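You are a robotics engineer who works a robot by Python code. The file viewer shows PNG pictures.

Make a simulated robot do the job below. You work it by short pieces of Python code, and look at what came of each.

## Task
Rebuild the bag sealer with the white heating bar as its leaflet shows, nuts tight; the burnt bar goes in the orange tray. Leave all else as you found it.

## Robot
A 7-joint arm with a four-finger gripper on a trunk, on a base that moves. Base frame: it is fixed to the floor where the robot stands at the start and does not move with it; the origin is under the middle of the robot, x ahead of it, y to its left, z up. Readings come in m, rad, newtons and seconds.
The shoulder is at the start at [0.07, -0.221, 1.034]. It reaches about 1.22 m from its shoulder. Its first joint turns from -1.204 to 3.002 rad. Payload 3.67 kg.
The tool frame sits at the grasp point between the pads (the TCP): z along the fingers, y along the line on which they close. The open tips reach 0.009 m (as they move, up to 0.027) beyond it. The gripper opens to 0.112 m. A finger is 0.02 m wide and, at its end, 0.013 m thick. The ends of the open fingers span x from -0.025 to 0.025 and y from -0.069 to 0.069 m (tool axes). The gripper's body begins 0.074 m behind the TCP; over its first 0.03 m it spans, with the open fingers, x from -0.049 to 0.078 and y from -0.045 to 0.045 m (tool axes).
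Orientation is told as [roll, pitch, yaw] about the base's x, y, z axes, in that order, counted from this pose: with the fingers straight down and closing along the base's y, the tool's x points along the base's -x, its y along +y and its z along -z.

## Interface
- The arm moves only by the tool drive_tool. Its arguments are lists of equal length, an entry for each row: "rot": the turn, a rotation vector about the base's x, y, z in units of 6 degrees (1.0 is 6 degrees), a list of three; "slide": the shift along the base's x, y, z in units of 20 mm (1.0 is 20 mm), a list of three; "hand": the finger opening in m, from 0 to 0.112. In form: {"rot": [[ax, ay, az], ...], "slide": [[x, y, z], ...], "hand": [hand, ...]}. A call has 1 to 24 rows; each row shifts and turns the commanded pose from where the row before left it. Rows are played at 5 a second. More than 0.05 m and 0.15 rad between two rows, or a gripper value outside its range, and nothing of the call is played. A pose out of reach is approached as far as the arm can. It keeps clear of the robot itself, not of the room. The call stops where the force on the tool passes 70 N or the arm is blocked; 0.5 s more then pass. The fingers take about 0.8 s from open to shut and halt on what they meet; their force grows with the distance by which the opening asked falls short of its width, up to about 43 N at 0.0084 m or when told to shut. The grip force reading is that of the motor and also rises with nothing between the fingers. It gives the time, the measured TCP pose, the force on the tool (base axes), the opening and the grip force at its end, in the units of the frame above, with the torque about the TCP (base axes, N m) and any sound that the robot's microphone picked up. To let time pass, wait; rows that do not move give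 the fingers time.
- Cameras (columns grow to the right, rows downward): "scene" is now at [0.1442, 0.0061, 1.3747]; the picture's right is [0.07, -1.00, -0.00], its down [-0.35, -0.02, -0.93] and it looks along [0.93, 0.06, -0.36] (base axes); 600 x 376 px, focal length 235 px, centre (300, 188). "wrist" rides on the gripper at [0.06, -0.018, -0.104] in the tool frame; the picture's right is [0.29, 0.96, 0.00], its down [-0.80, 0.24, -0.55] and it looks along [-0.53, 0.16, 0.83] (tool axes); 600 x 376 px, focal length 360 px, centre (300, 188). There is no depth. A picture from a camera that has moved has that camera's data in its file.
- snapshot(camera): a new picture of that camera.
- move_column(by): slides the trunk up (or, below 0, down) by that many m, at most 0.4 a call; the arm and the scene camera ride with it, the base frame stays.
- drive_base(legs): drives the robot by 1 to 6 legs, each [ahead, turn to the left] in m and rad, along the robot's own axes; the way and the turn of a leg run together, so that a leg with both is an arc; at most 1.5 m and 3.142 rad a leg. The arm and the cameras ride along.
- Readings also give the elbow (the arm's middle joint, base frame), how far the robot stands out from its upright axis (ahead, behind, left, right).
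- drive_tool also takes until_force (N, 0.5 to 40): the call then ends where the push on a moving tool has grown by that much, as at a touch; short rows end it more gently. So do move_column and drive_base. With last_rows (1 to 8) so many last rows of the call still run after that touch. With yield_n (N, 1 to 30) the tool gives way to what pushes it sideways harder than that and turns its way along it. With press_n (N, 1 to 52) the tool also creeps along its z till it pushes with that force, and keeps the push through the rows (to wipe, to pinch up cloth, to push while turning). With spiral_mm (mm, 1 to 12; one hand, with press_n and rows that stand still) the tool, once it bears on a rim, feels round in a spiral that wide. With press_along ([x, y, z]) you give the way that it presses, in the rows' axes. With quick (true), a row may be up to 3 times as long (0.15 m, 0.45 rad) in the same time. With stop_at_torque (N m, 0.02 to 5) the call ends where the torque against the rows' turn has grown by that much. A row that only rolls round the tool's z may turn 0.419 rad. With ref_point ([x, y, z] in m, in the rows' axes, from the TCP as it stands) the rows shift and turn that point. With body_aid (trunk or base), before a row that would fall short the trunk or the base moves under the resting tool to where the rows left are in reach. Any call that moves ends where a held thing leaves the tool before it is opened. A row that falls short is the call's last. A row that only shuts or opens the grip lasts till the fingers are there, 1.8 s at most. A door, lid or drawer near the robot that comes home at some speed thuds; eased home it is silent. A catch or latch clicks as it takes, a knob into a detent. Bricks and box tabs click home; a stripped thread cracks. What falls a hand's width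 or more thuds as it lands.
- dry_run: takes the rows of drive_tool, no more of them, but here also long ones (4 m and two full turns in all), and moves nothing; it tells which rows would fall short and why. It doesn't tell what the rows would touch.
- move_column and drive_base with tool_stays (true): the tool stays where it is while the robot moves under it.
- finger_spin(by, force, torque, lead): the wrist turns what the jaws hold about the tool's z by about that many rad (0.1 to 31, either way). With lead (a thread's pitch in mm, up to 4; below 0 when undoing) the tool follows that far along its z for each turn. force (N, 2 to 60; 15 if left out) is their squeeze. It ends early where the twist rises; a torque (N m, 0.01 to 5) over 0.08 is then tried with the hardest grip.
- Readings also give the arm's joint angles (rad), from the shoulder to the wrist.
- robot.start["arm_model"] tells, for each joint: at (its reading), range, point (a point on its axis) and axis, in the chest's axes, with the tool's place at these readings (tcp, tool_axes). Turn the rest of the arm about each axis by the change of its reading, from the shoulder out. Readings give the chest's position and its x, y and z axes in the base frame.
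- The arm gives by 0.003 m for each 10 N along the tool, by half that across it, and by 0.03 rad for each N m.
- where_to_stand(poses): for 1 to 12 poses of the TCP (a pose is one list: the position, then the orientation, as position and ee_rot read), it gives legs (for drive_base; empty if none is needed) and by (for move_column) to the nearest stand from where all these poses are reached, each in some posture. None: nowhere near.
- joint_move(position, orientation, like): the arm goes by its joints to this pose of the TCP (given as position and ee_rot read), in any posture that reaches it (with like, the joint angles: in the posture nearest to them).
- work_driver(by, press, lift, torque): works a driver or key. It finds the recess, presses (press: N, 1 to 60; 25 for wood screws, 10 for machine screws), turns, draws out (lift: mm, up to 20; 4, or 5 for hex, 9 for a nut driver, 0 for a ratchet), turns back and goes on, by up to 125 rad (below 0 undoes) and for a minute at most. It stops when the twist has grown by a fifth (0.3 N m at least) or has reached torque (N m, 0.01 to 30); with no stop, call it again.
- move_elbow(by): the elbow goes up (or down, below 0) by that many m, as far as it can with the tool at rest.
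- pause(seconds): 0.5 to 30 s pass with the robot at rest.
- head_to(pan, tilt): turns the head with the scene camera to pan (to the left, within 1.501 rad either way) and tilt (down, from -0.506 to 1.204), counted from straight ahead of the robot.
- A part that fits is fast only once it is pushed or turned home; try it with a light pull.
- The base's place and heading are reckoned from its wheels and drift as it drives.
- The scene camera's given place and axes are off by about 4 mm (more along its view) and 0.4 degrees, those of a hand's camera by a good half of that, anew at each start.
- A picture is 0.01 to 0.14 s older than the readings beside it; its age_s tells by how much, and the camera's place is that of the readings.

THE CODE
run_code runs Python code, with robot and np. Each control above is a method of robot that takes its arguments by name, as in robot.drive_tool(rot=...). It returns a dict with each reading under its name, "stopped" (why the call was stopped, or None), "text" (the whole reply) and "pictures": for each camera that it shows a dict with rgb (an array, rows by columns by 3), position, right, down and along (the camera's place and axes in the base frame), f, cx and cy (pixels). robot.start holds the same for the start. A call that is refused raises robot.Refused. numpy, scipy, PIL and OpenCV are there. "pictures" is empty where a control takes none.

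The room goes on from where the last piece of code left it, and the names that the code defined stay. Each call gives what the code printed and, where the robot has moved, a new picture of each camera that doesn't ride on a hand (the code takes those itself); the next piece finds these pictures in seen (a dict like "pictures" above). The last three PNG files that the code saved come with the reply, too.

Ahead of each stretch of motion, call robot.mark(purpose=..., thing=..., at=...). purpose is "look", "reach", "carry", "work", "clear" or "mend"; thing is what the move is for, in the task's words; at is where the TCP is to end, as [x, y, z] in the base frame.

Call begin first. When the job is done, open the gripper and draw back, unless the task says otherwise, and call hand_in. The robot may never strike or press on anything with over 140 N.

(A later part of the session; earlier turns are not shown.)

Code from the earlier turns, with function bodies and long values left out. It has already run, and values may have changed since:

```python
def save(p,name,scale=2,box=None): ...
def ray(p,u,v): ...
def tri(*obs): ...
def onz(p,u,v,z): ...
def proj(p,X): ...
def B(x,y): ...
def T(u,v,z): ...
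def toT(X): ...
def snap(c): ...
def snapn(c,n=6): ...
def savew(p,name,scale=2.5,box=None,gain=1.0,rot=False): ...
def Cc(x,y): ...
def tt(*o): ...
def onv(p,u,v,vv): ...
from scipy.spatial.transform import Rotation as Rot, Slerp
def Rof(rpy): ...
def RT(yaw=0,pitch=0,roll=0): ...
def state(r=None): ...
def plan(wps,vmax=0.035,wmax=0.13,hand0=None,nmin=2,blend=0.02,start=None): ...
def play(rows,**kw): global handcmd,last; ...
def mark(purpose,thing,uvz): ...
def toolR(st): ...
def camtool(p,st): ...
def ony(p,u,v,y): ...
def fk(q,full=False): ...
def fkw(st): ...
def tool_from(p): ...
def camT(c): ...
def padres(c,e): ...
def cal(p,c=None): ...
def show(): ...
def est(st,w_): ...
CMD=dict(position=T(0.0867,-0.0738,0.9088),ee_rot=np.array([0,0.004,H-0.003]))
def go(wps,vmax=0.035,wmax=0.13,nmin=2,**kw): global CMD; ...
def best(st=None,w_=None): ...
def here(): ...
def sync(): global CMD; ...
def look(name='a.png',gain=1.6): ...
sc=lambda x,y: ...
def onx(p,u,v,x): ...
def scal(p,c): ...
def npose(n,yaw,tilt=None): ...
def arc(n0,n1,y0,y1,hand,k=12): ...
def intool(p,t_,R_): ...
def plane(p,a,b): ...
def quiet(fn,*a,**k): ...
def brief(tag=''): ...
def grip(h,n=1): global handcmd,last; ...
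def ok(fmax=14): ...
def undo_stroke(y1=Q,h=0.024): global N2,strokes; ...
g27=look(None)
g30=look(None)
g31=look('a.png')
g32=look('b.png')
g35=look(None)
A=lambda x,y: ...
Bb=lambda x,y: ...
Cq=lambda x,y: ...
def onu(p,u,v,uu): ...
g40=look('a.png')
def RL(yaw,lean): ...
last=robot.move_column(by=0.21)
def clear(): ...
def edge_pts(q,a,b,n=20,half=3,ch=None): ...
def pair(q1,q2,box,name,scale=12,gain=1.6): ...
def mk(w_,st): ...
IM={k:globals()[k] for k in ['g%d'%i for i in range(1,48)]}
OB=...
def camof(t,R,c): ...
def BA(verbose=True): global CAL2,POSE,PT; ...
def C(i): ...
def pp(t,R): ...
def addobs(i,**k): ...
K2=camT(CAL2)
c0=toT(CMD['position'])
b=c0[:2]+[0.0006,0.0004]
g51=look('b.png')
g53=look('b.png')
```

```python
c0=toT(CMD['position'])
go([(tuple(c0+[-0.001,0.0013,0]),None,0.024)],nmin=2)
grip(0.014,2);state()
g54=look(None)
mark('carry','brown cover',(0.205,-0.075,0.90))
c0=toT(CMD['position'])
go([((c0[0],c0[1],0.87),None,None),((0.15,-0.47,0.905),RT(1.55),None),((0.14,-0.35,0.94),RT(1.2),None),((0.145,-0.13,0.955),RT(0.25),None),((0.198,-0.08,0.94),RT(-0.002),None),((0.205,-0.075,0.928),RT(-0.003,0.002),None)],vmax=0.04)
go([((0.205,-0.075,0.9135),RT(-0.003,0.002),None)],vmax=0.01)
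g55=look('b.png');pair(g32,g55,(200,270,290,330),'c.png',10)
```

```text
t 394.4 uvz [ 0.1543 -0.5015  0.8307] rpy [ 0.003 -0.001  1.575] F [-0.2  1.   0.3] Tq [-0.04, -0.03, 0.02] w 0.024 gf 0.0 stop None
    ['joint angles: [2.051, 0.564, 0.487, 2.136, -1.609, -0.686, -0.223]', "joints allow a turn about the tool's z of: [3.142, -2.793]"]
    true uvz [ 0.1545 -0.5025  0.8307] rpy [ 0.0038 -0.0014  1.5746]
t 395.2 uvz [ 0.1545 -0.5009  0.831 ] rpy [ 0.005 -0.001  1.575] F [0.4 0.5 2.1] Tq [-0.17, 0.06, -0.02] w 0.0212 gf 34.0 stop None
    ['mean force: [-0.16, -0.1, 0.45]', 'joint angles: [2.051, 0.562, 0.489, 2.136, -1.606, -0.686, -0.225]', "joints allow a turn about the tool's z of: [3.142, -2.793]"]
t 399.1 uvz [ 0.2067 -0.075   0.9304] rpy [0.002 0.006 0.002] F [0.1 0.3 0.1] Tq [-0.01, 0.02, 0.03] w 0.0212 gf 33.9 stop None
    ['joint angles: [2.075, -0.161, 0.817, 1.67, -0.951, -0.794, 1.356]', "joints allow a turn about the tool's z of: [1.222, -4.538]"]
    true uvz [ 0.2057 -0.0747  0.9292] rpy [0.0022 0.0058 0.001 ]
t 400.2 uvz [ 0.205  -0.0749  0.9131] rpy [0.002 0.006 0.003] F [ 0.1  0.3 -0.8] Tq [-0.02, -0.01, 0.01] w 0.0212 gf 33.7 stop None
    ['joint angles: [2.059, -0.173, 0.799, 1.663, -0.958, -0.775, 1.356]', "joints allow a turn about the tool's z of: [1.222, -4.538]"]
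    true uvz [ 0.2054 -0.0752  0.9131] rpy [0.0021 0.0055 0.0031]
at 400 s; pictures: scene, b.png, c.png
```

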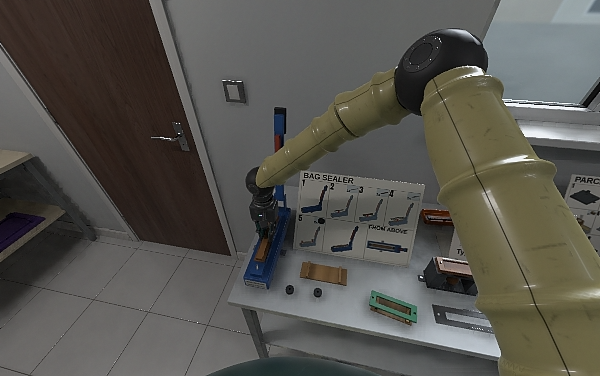

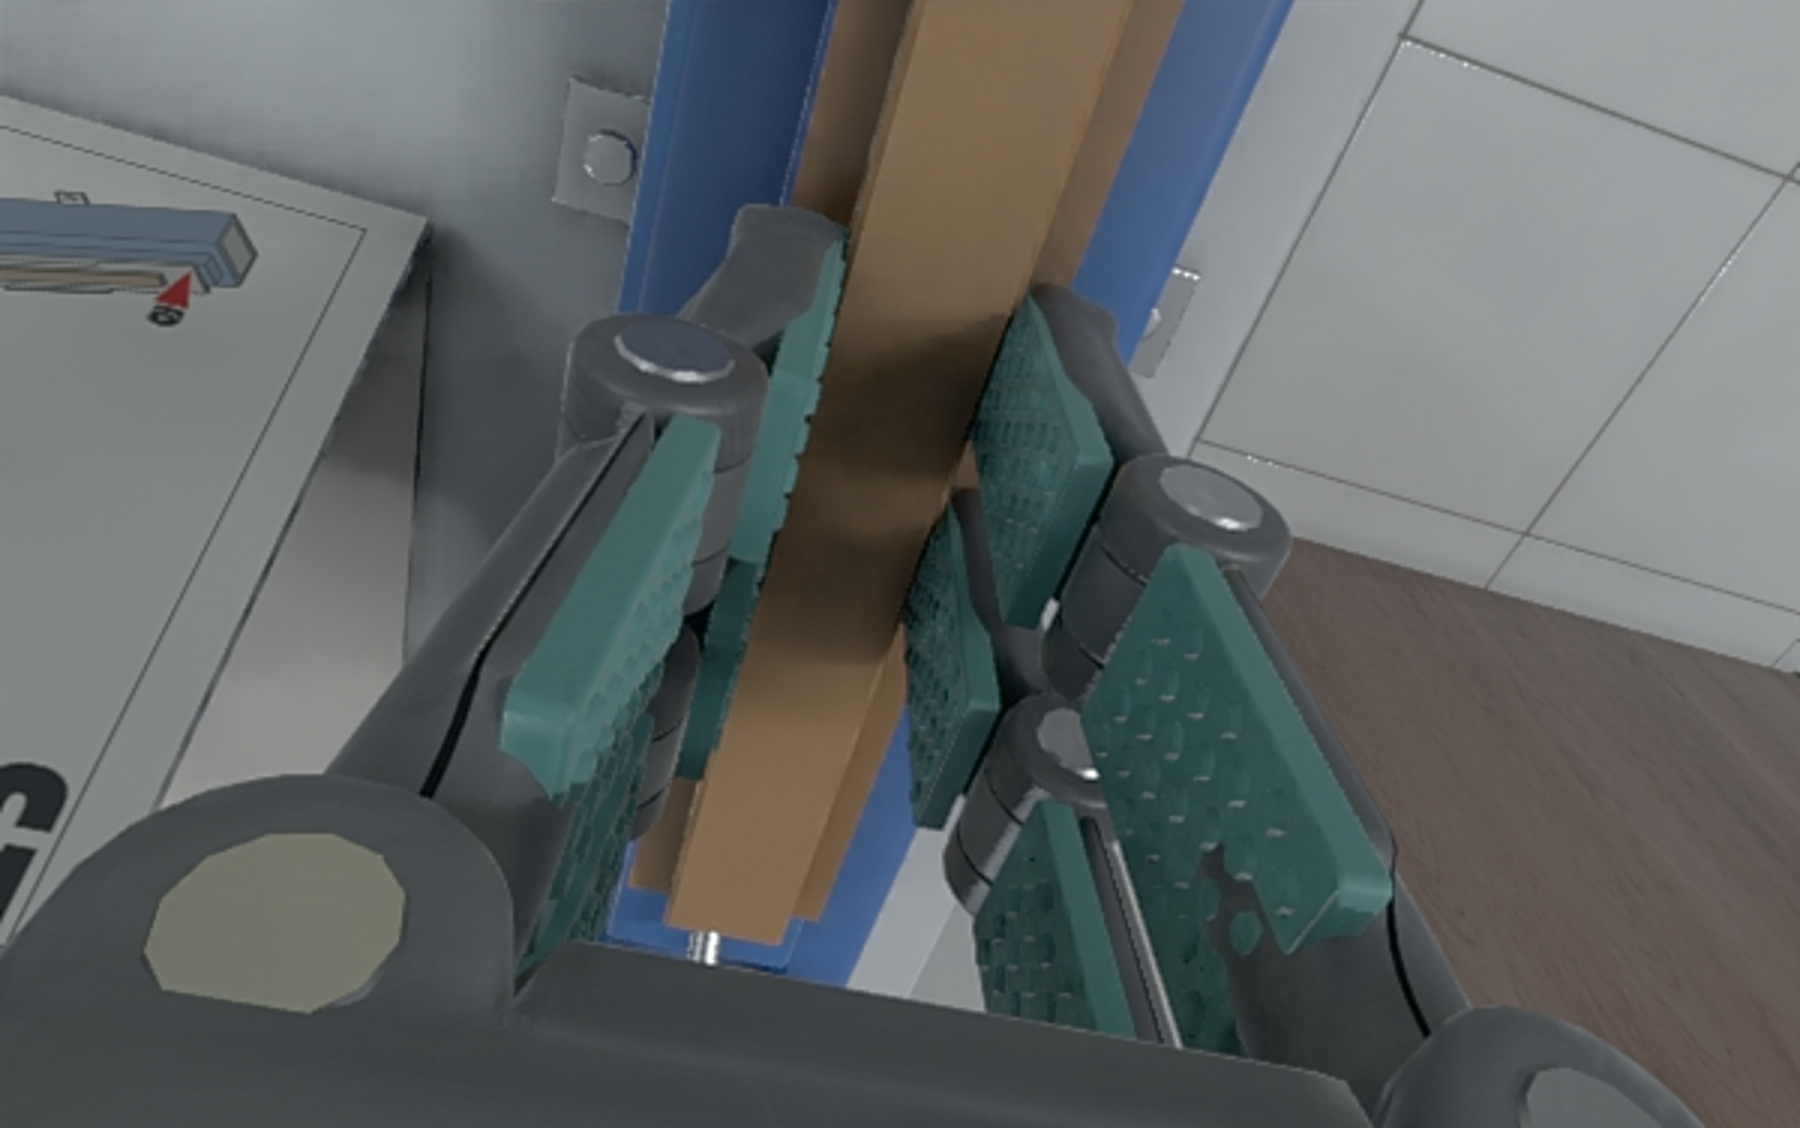

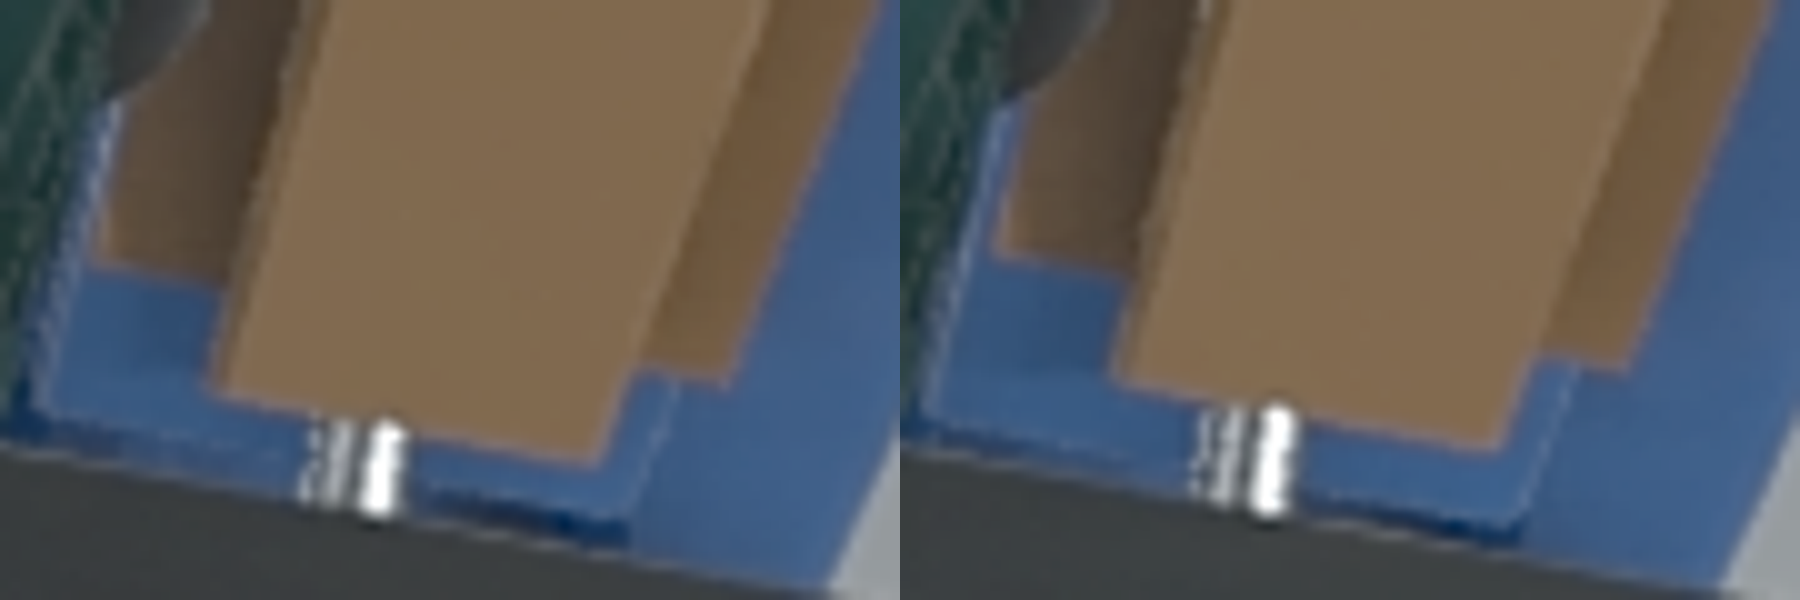

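```python
go([((0.205,-0.0748,0.9115),RT(-0.008,-0.003),None),((0.205,-0.0748,0.897),None,None)],vmax=0.0015,until_force=5)
g56=look('b.png');pair(g31,g56,(200,270,290,330),'c.png',10)
```

```text
t 403.3 uvz [ 0.2038 -0.0739  0.902 ] rpy [ 0.003 -0.001 -0.004] F [-0.9 -0.8  1.7] Tq [0.03, -0.15, -0.02] w 0.0212 gf 33.8 stop stopped in row 13: the force on the tool changed by as much as was asked; the commanded pose now lies on the row's line, as far along as the tool got
    ['joint angles: [2.053, -0.188, 0.78, 1.662, -0.963, -0.749, 1.374]', "joints allow a turn about the tool's z of: [1.047, -4.538]", "stopped in row 13: the force on the tool changed by as much as was asked; the commanded pose now lies on the row's line, as far along as the tool got"]
    true uvz [ 0.2042 -0.0745  0.9014] rpy [ 0.0037 -0.0006 -0.0055]
at 403 s; pictures: scene, b.png, c.png
```

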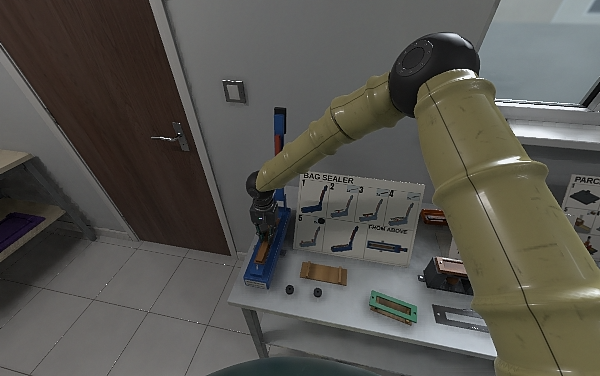

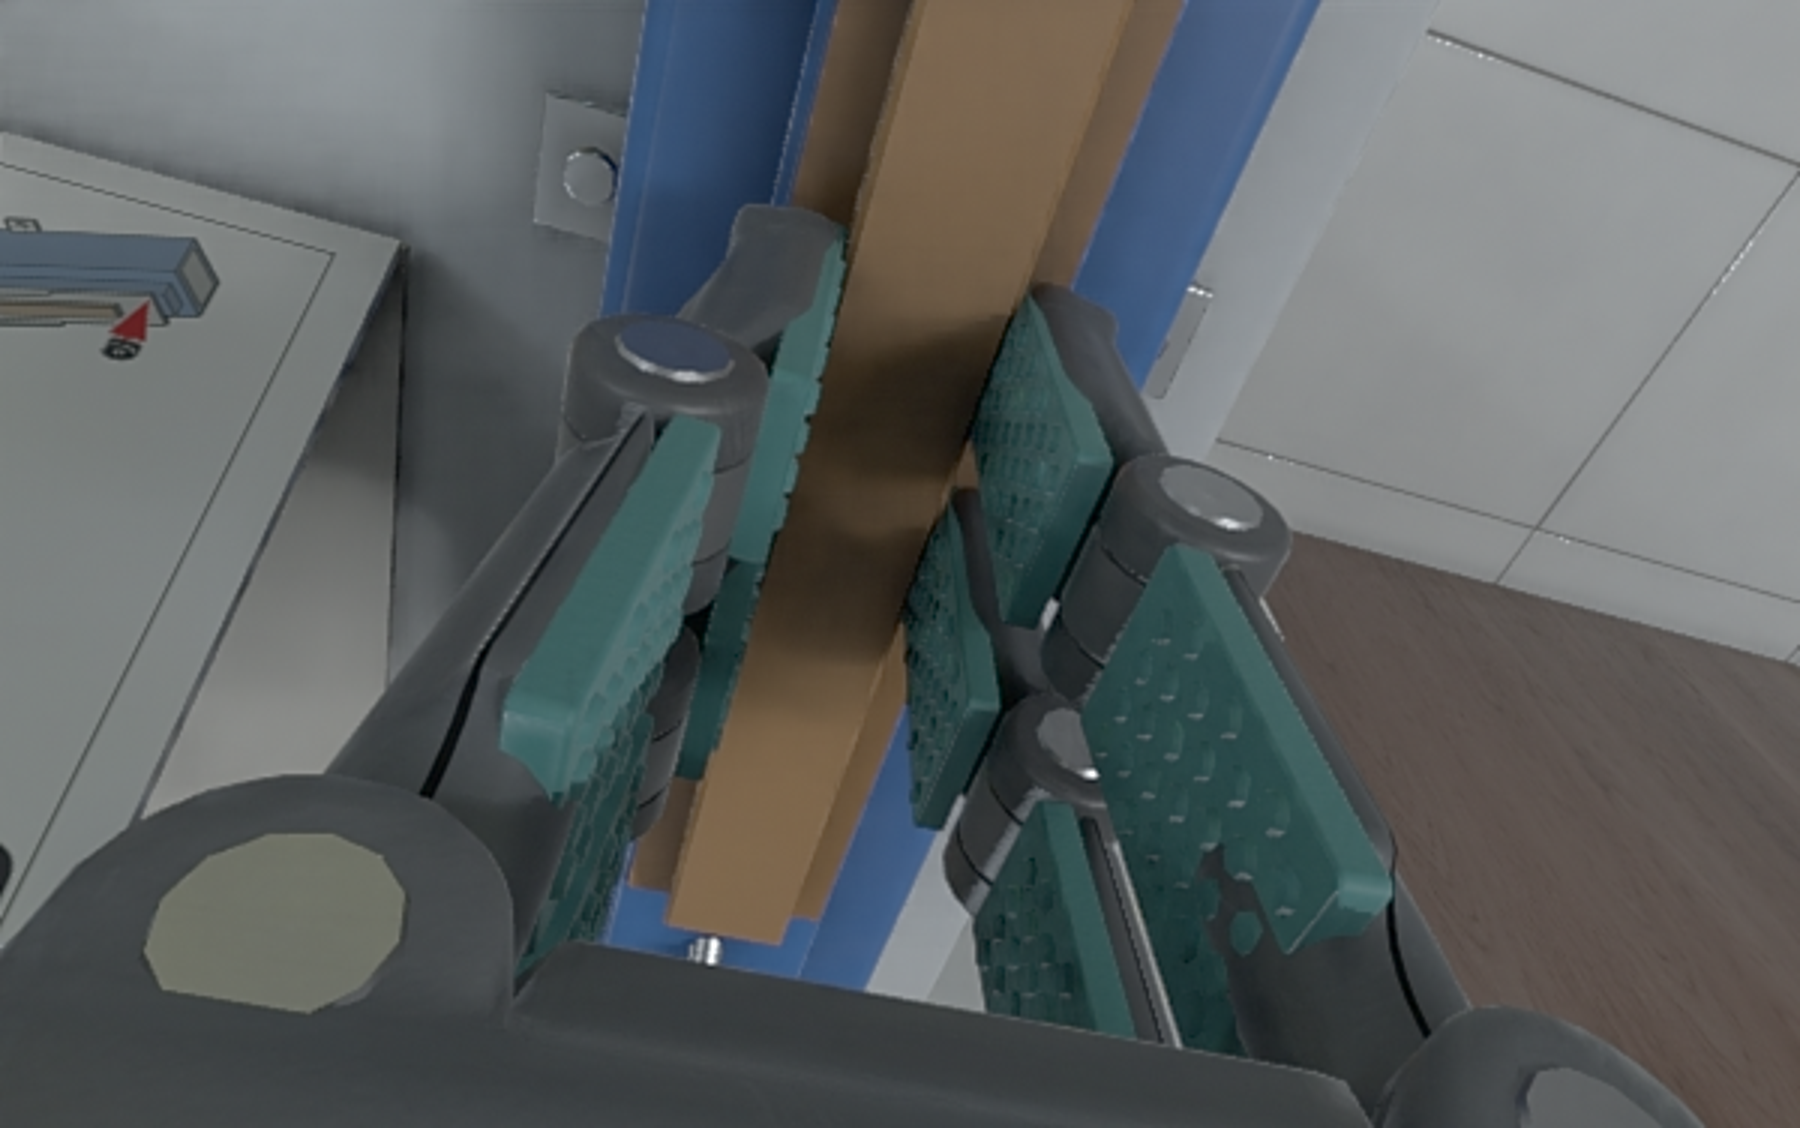

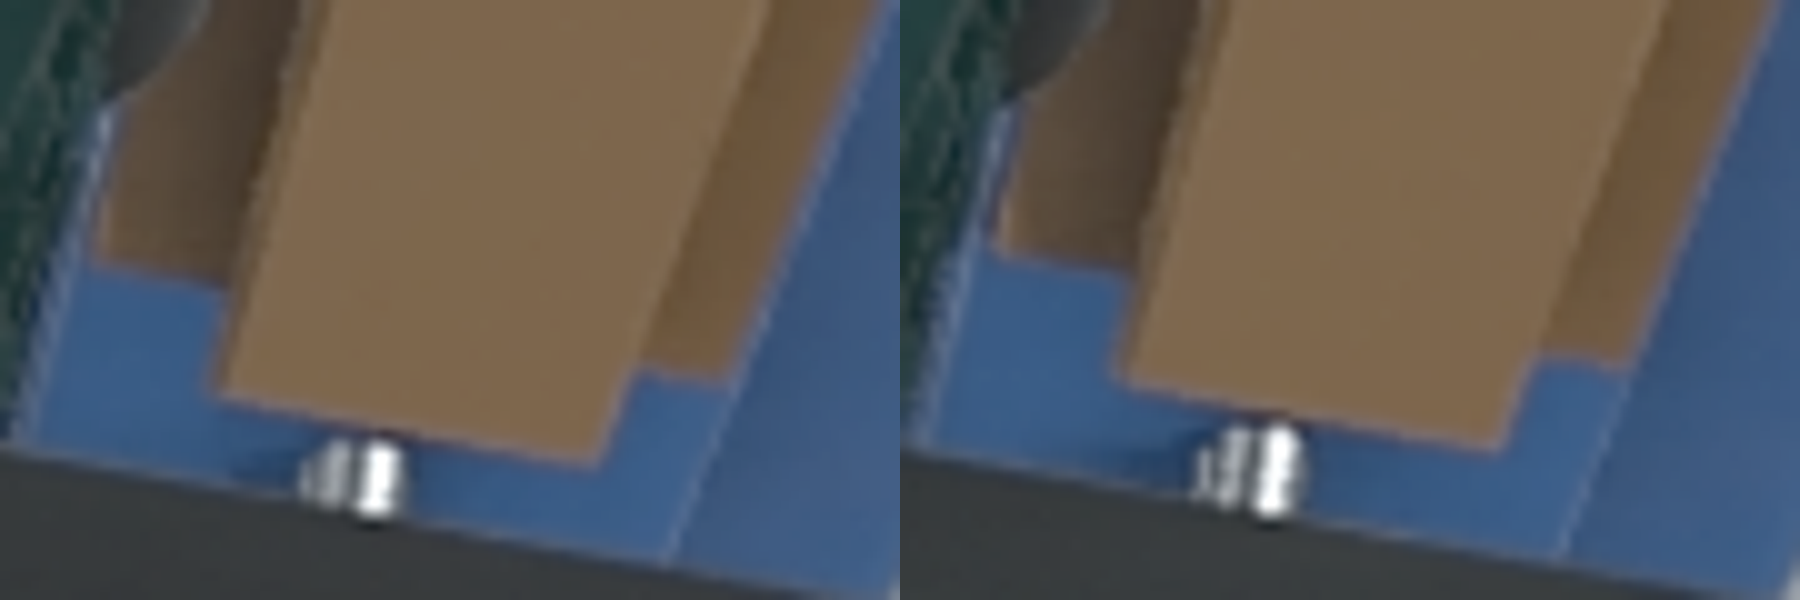

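```python
addobs('g56',screw=(589,176),leaf=(334,255),tile3=(1538,527),tabL=(1212,291),tabR=(547,92))
addobs('g51',screw=(597,168),leaf=(338,246),tile3=(1549,537),tabL=(1226,290),tabR=(557,82))
addobs('g55',screw=(609,157),leaf=(365,230),tile1=(1790,178),tile2=(1405,38),tile3=(1529,534),tabL=(1198,273),tabR=(570,77))
BA(False)
for i in('g31','g51','g55','g56'): print(i,*pp(*POSE[i]))
for i in('g30','g34','g35','g53','g54'): q=globals()[i];print(i,*pp(q['t'],q['R']))
pair(g30,g56,(265,0,405,60),'a.png',6);pair(g30,g56,(200,270,290,330),'c.png',10)
K2=camT(CAL2)
print('slot',[onz(K2,a/3,b/3,0.0225) for a,b in[(908,0),(1133,0),(663,913),(785,934)]])
```

```text
g31 [ 0.2052 -0.0751  0.9001] [0.0001 0.0047 0.0015]
g51 [ 0.2064 -0.0749  0.8992] [-0.0055 -0.0009 -0.0032]
g55 [ 0.2051 -0.0748  0.9136] [0.0015 0.0058 0.0022]
g56 [ 0.2043 -0.0744  0.9013] [ 0.0047 -0.0012 -0.0065]
g30 [ 0.2036 -0.0757  0.9002] [-0.      0.0037  0.001 ]
g34 [ 0.1548 -0.5024  0.8308] [-0.0005  0.0035  1.5731]
g35 [ 0.1545 -0.502   0.8305] [-0.0001  0.0037  1.5735]
g53 [ 0.1557 -0.5041  0.8311] [0.0036 0.0006 1.5753]
g54 [ 0.1546 -0.5015  0.831 ] [ 0.0051 -0.0017  1.5755]
slot [array([ 0.0505, -0.0113,  0.0225]), array([0.0572, 0.0109, 0.0225]), array([-0.1001, -0.0106,  0.0225]), array([-0.0996,  0.0114,  0.0225])]
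at 403 s; pictures: a.png, c.png
```

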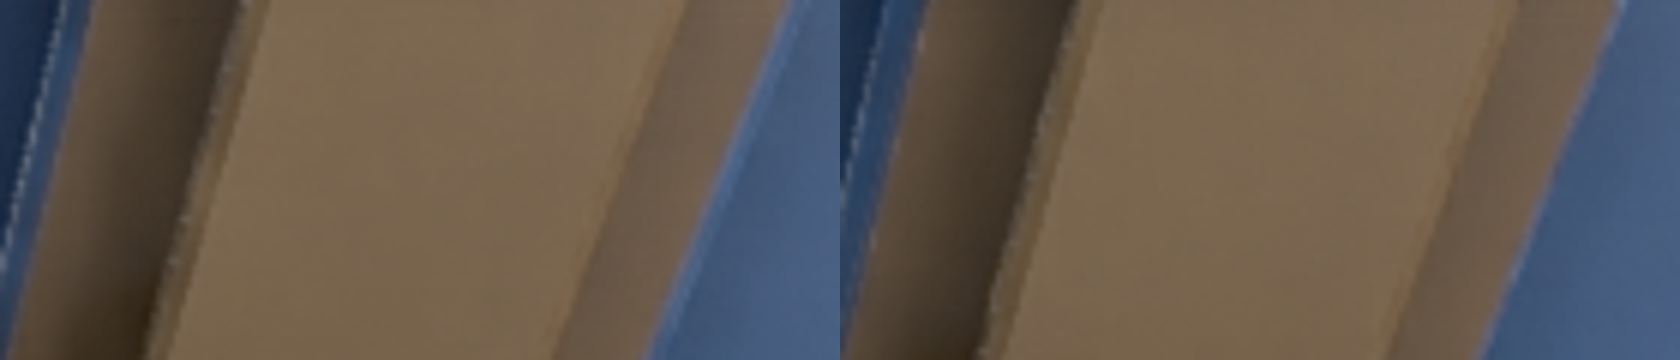

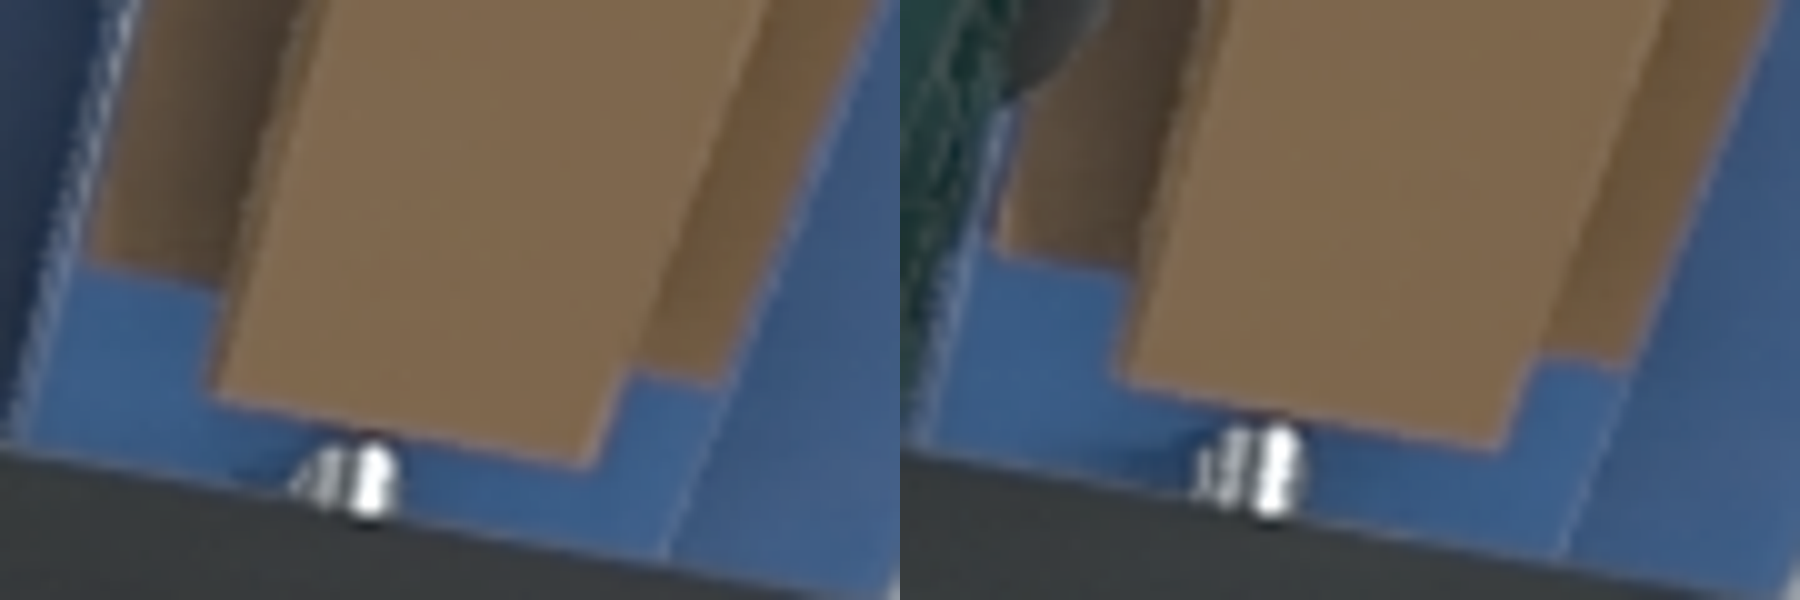

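```python
c0=toT(CMD['position']);Rn=Rot.from_rotvec([0,0,0.004])*Rof(CMD['ee_rot'])
mark('work','brown cover',c0+[0.0008,-0.0006,-0.0008])
go([(tuple(c0+[0.0008,-0.0006,0]),Rn,None),(tuple(c0+[0.0008,-0.0006,-0.0008]),None,None)],vmax=0.0005)
g57=look(None)
pair(g30,g57,(265,0,405,60),'a.png',6);pair(g30,g57,(200,270,290,330),'c.png',10)
```

```text
t 404.5 uvz [ 0.2076 -0.0766  0.9005] rpy [ 0.005 -0.002 -0.004] F [-1.9 -2.1  6. ] Tq [0.05, 0.33, 0.1] w 0.0212 gf 33.2 stop None
    ['joint angles: [2.053, -0.187, 0.777, 1.662, -0.965, -0.747, 1.372]', "joints allow a turn about the tool's z of: [1.047, -4.538]"]
    true uvz [ 0.2068 -0.0765  0.9006] rpy [ 0.0043 -0.0025 -0.0048]
at 405 s; pictures: scene, a.png, c.png
```

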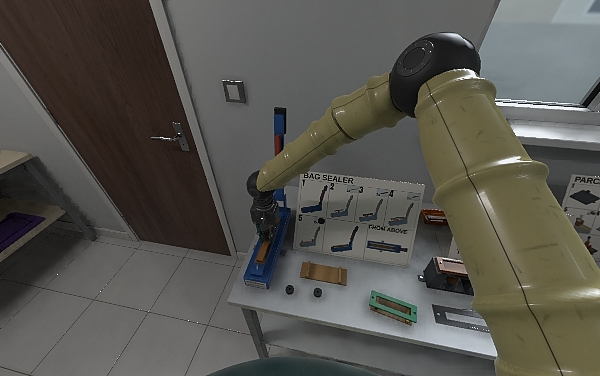

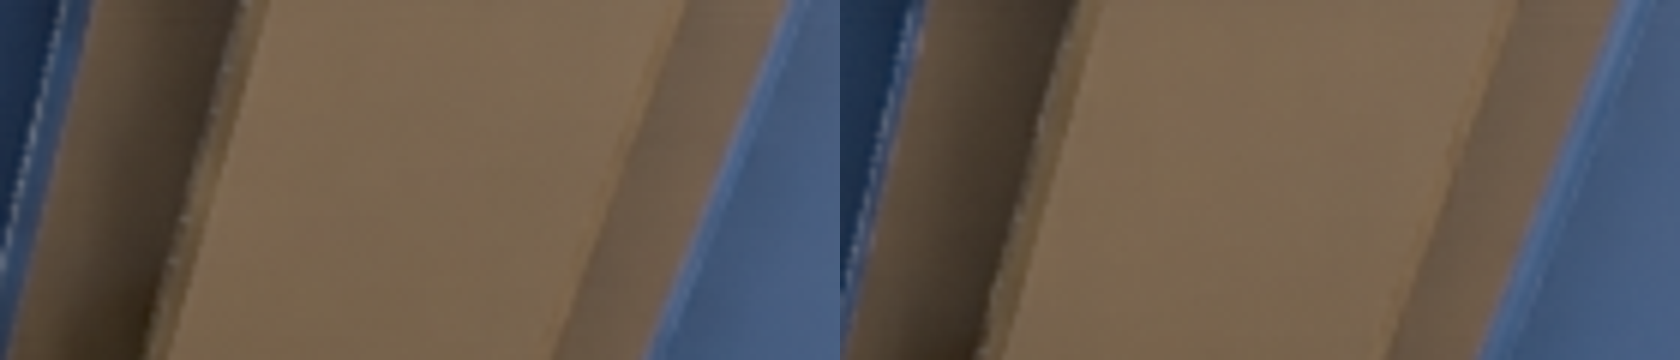

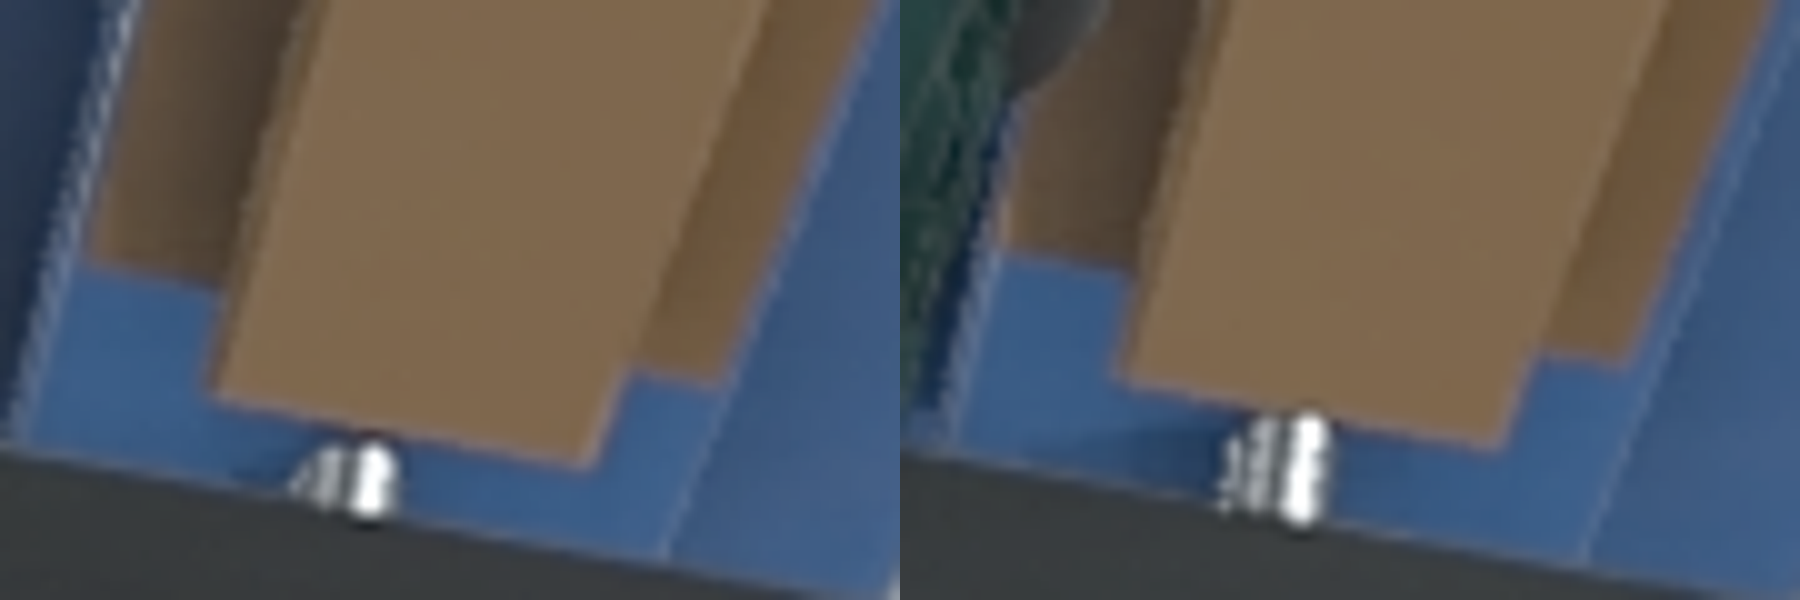

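```python
c0=toT(CMD['position'])
go([(tuple(c0+[-0.0009,0.0007,0.0003]),None,None)],vmax=0.001)
g58=look(None)
pair(g30,g58,(265,0,405,60),'a.png',6);pair(g30,g58,(200,270,290,330),'c.png',10)
```

```text
t 405.2 uvz [ 0.2042 -0.0757  0.9014] rpy [ 0.004 -0.005 -0.006] F [-0.6 -0.3  3.6] Tq [-0.13, -0.29, 0.01] w 0.0212 gf 34.0 stop None
    ['joint angles: [2.056, -0.19, 0.777, 1.663, -0.965, -0.744, 1.375]', "joints allow a turn about the tool's z of: [1.047, -4.538]"]
    true uvz [ 0.2048 -0.0756  0.9013] rpy [ 0.0041 -0.0053 -0.0061]
at 405 s; pictures: scene, a.png, c.png
```

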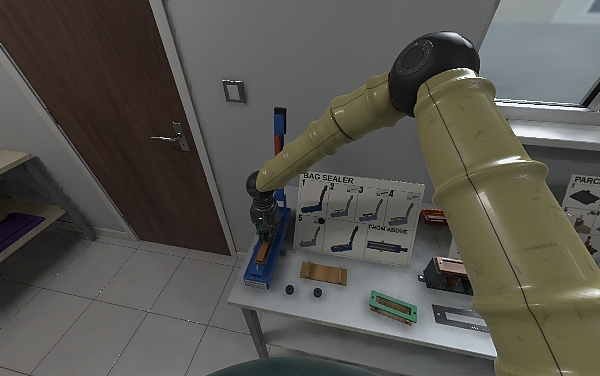

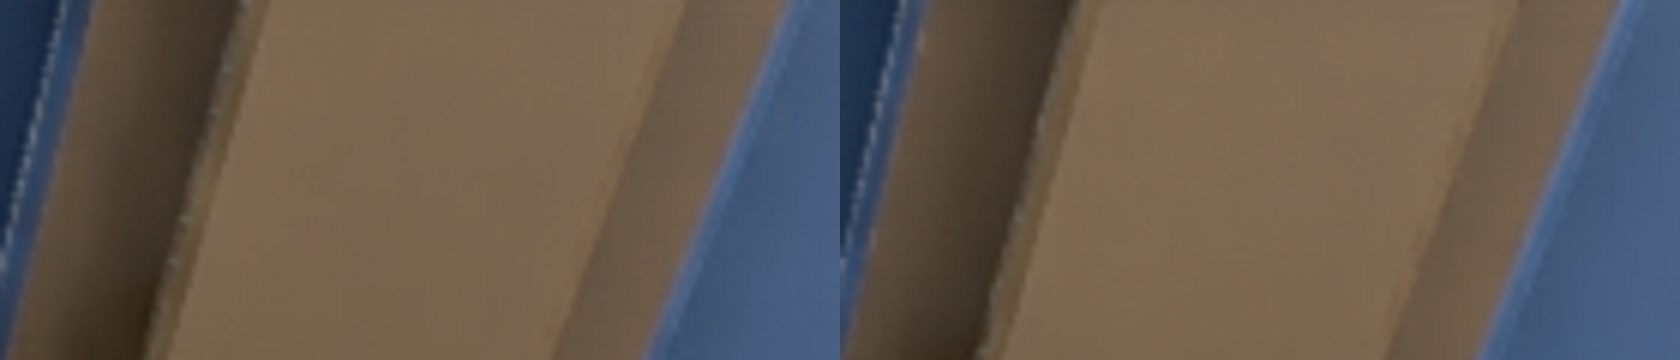

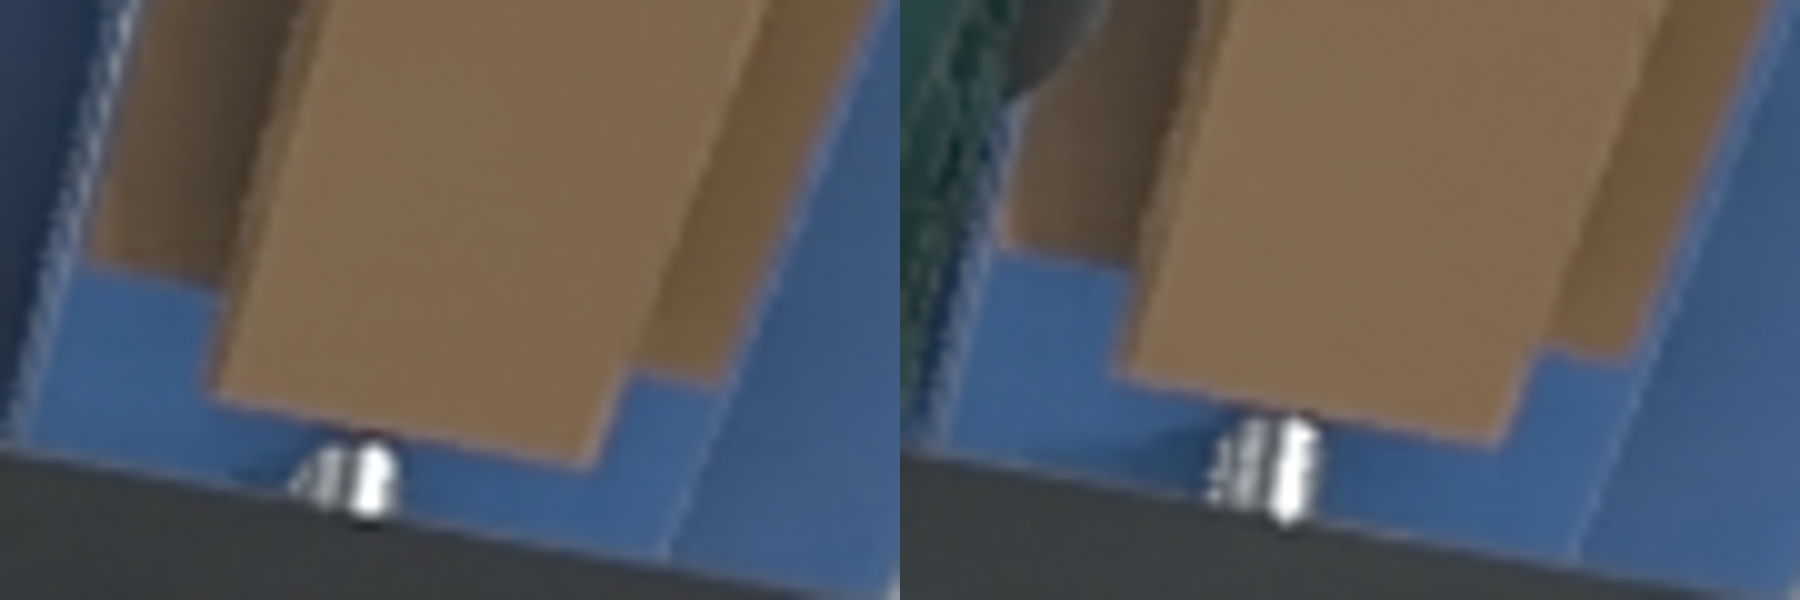

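```python
mark('clear','brown cover',(0.2,-0.077,0.93))
grip(0.034)
g59=look(None);sync()
pair(g30,g59,(200,270,290,330),'c.png',10)
go([((0.205,-0.0755,0.93),RT(-0.003),0.045),((0.135,-0.10,0.958),RT(0.1),0.06)])
g60=look('a.png')
mark('reach','clamp frame',(0.0788,-0.7652,0.8265))
go([((0.10,-0.38,0.955),RT(1.0),0.068),((0.08,-0.70,0.92),RT(1.55),None),((0.0785,-0.7652,0.875),RT(1.572),None),((0.0785,-0.7652,0.85),RT(1.572),None)],vmax=0.042)
go([((0.0785,-0.7652,0.8268),RT(1.572),None)],vmax=0.012)
g61=look('b.png');print(pp(g27['t'],g27['R']),toT(last['elbow']))
```

```text
t 407.5 uvz [ 0.1355 -0.1     0.9582] rpy [ 0.003 -0.001  0.101] F [-0.  -0.5  0.5] Tq [-0.03, -0.01, 0.01] w 0.0585 gf 0.1 stop None
    ['joint angles: [2.194, -0.134, 0.84, 1.874, -0.981, -0.724, 1.384]', "joints allow a turn about the tool's z of: [1.222, -4.538]"]
    true uvz [ 0.135  -0.1003  0.9588] rpy [ 0.0037 -0.0022  0.1003]
t 412.1 uvz [ 0.0789 -0.7645  0.8488] rpy [-0.001  0.002  1.569] F [-0.2 -0.3 -0.3] Tq [0.02, 0.01, 0.0] w 0.0676 gf 0.1 stop None
    ['joint angles: [2.459, 1.009, -0.019, 2.185, -1.627, -0.703, -0.733]', "joints allow a turn about the tool's z of: [3.665, -2.269]"]
    true uvz [ 0.0787 -0.7658  0.8502] rpy [-0.0013  0.0028  1.5672]
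t 413.4 uvz [ 0.0788 -0.7649  0.8264] rpy [0.    0.001 1.567] F [ 0.8  0.1 -0.2] Tq [0.0, 0.02, 0.0] w 0.0676 gf 0.0 stop None
    ['joint angles: [2.388, 1.009, 0.01, 2.168, -1.672, -0.679, -0.698]', "joints allow a turn about the tool's z of: [3.665, -2.269]"]
    true uvz [ 0.0789 -0.7648  0.827 ] rpy [-0.0007  0.0023  1.5675]
(array([ 0.0791, -0.7656,  0.8262]), array([-0.0001,  0.0007,  1.5725])) [-0.1417 -0.9665  1.428 ]
at 413 s; pictures: scene, c.png, a.png, b.png
```

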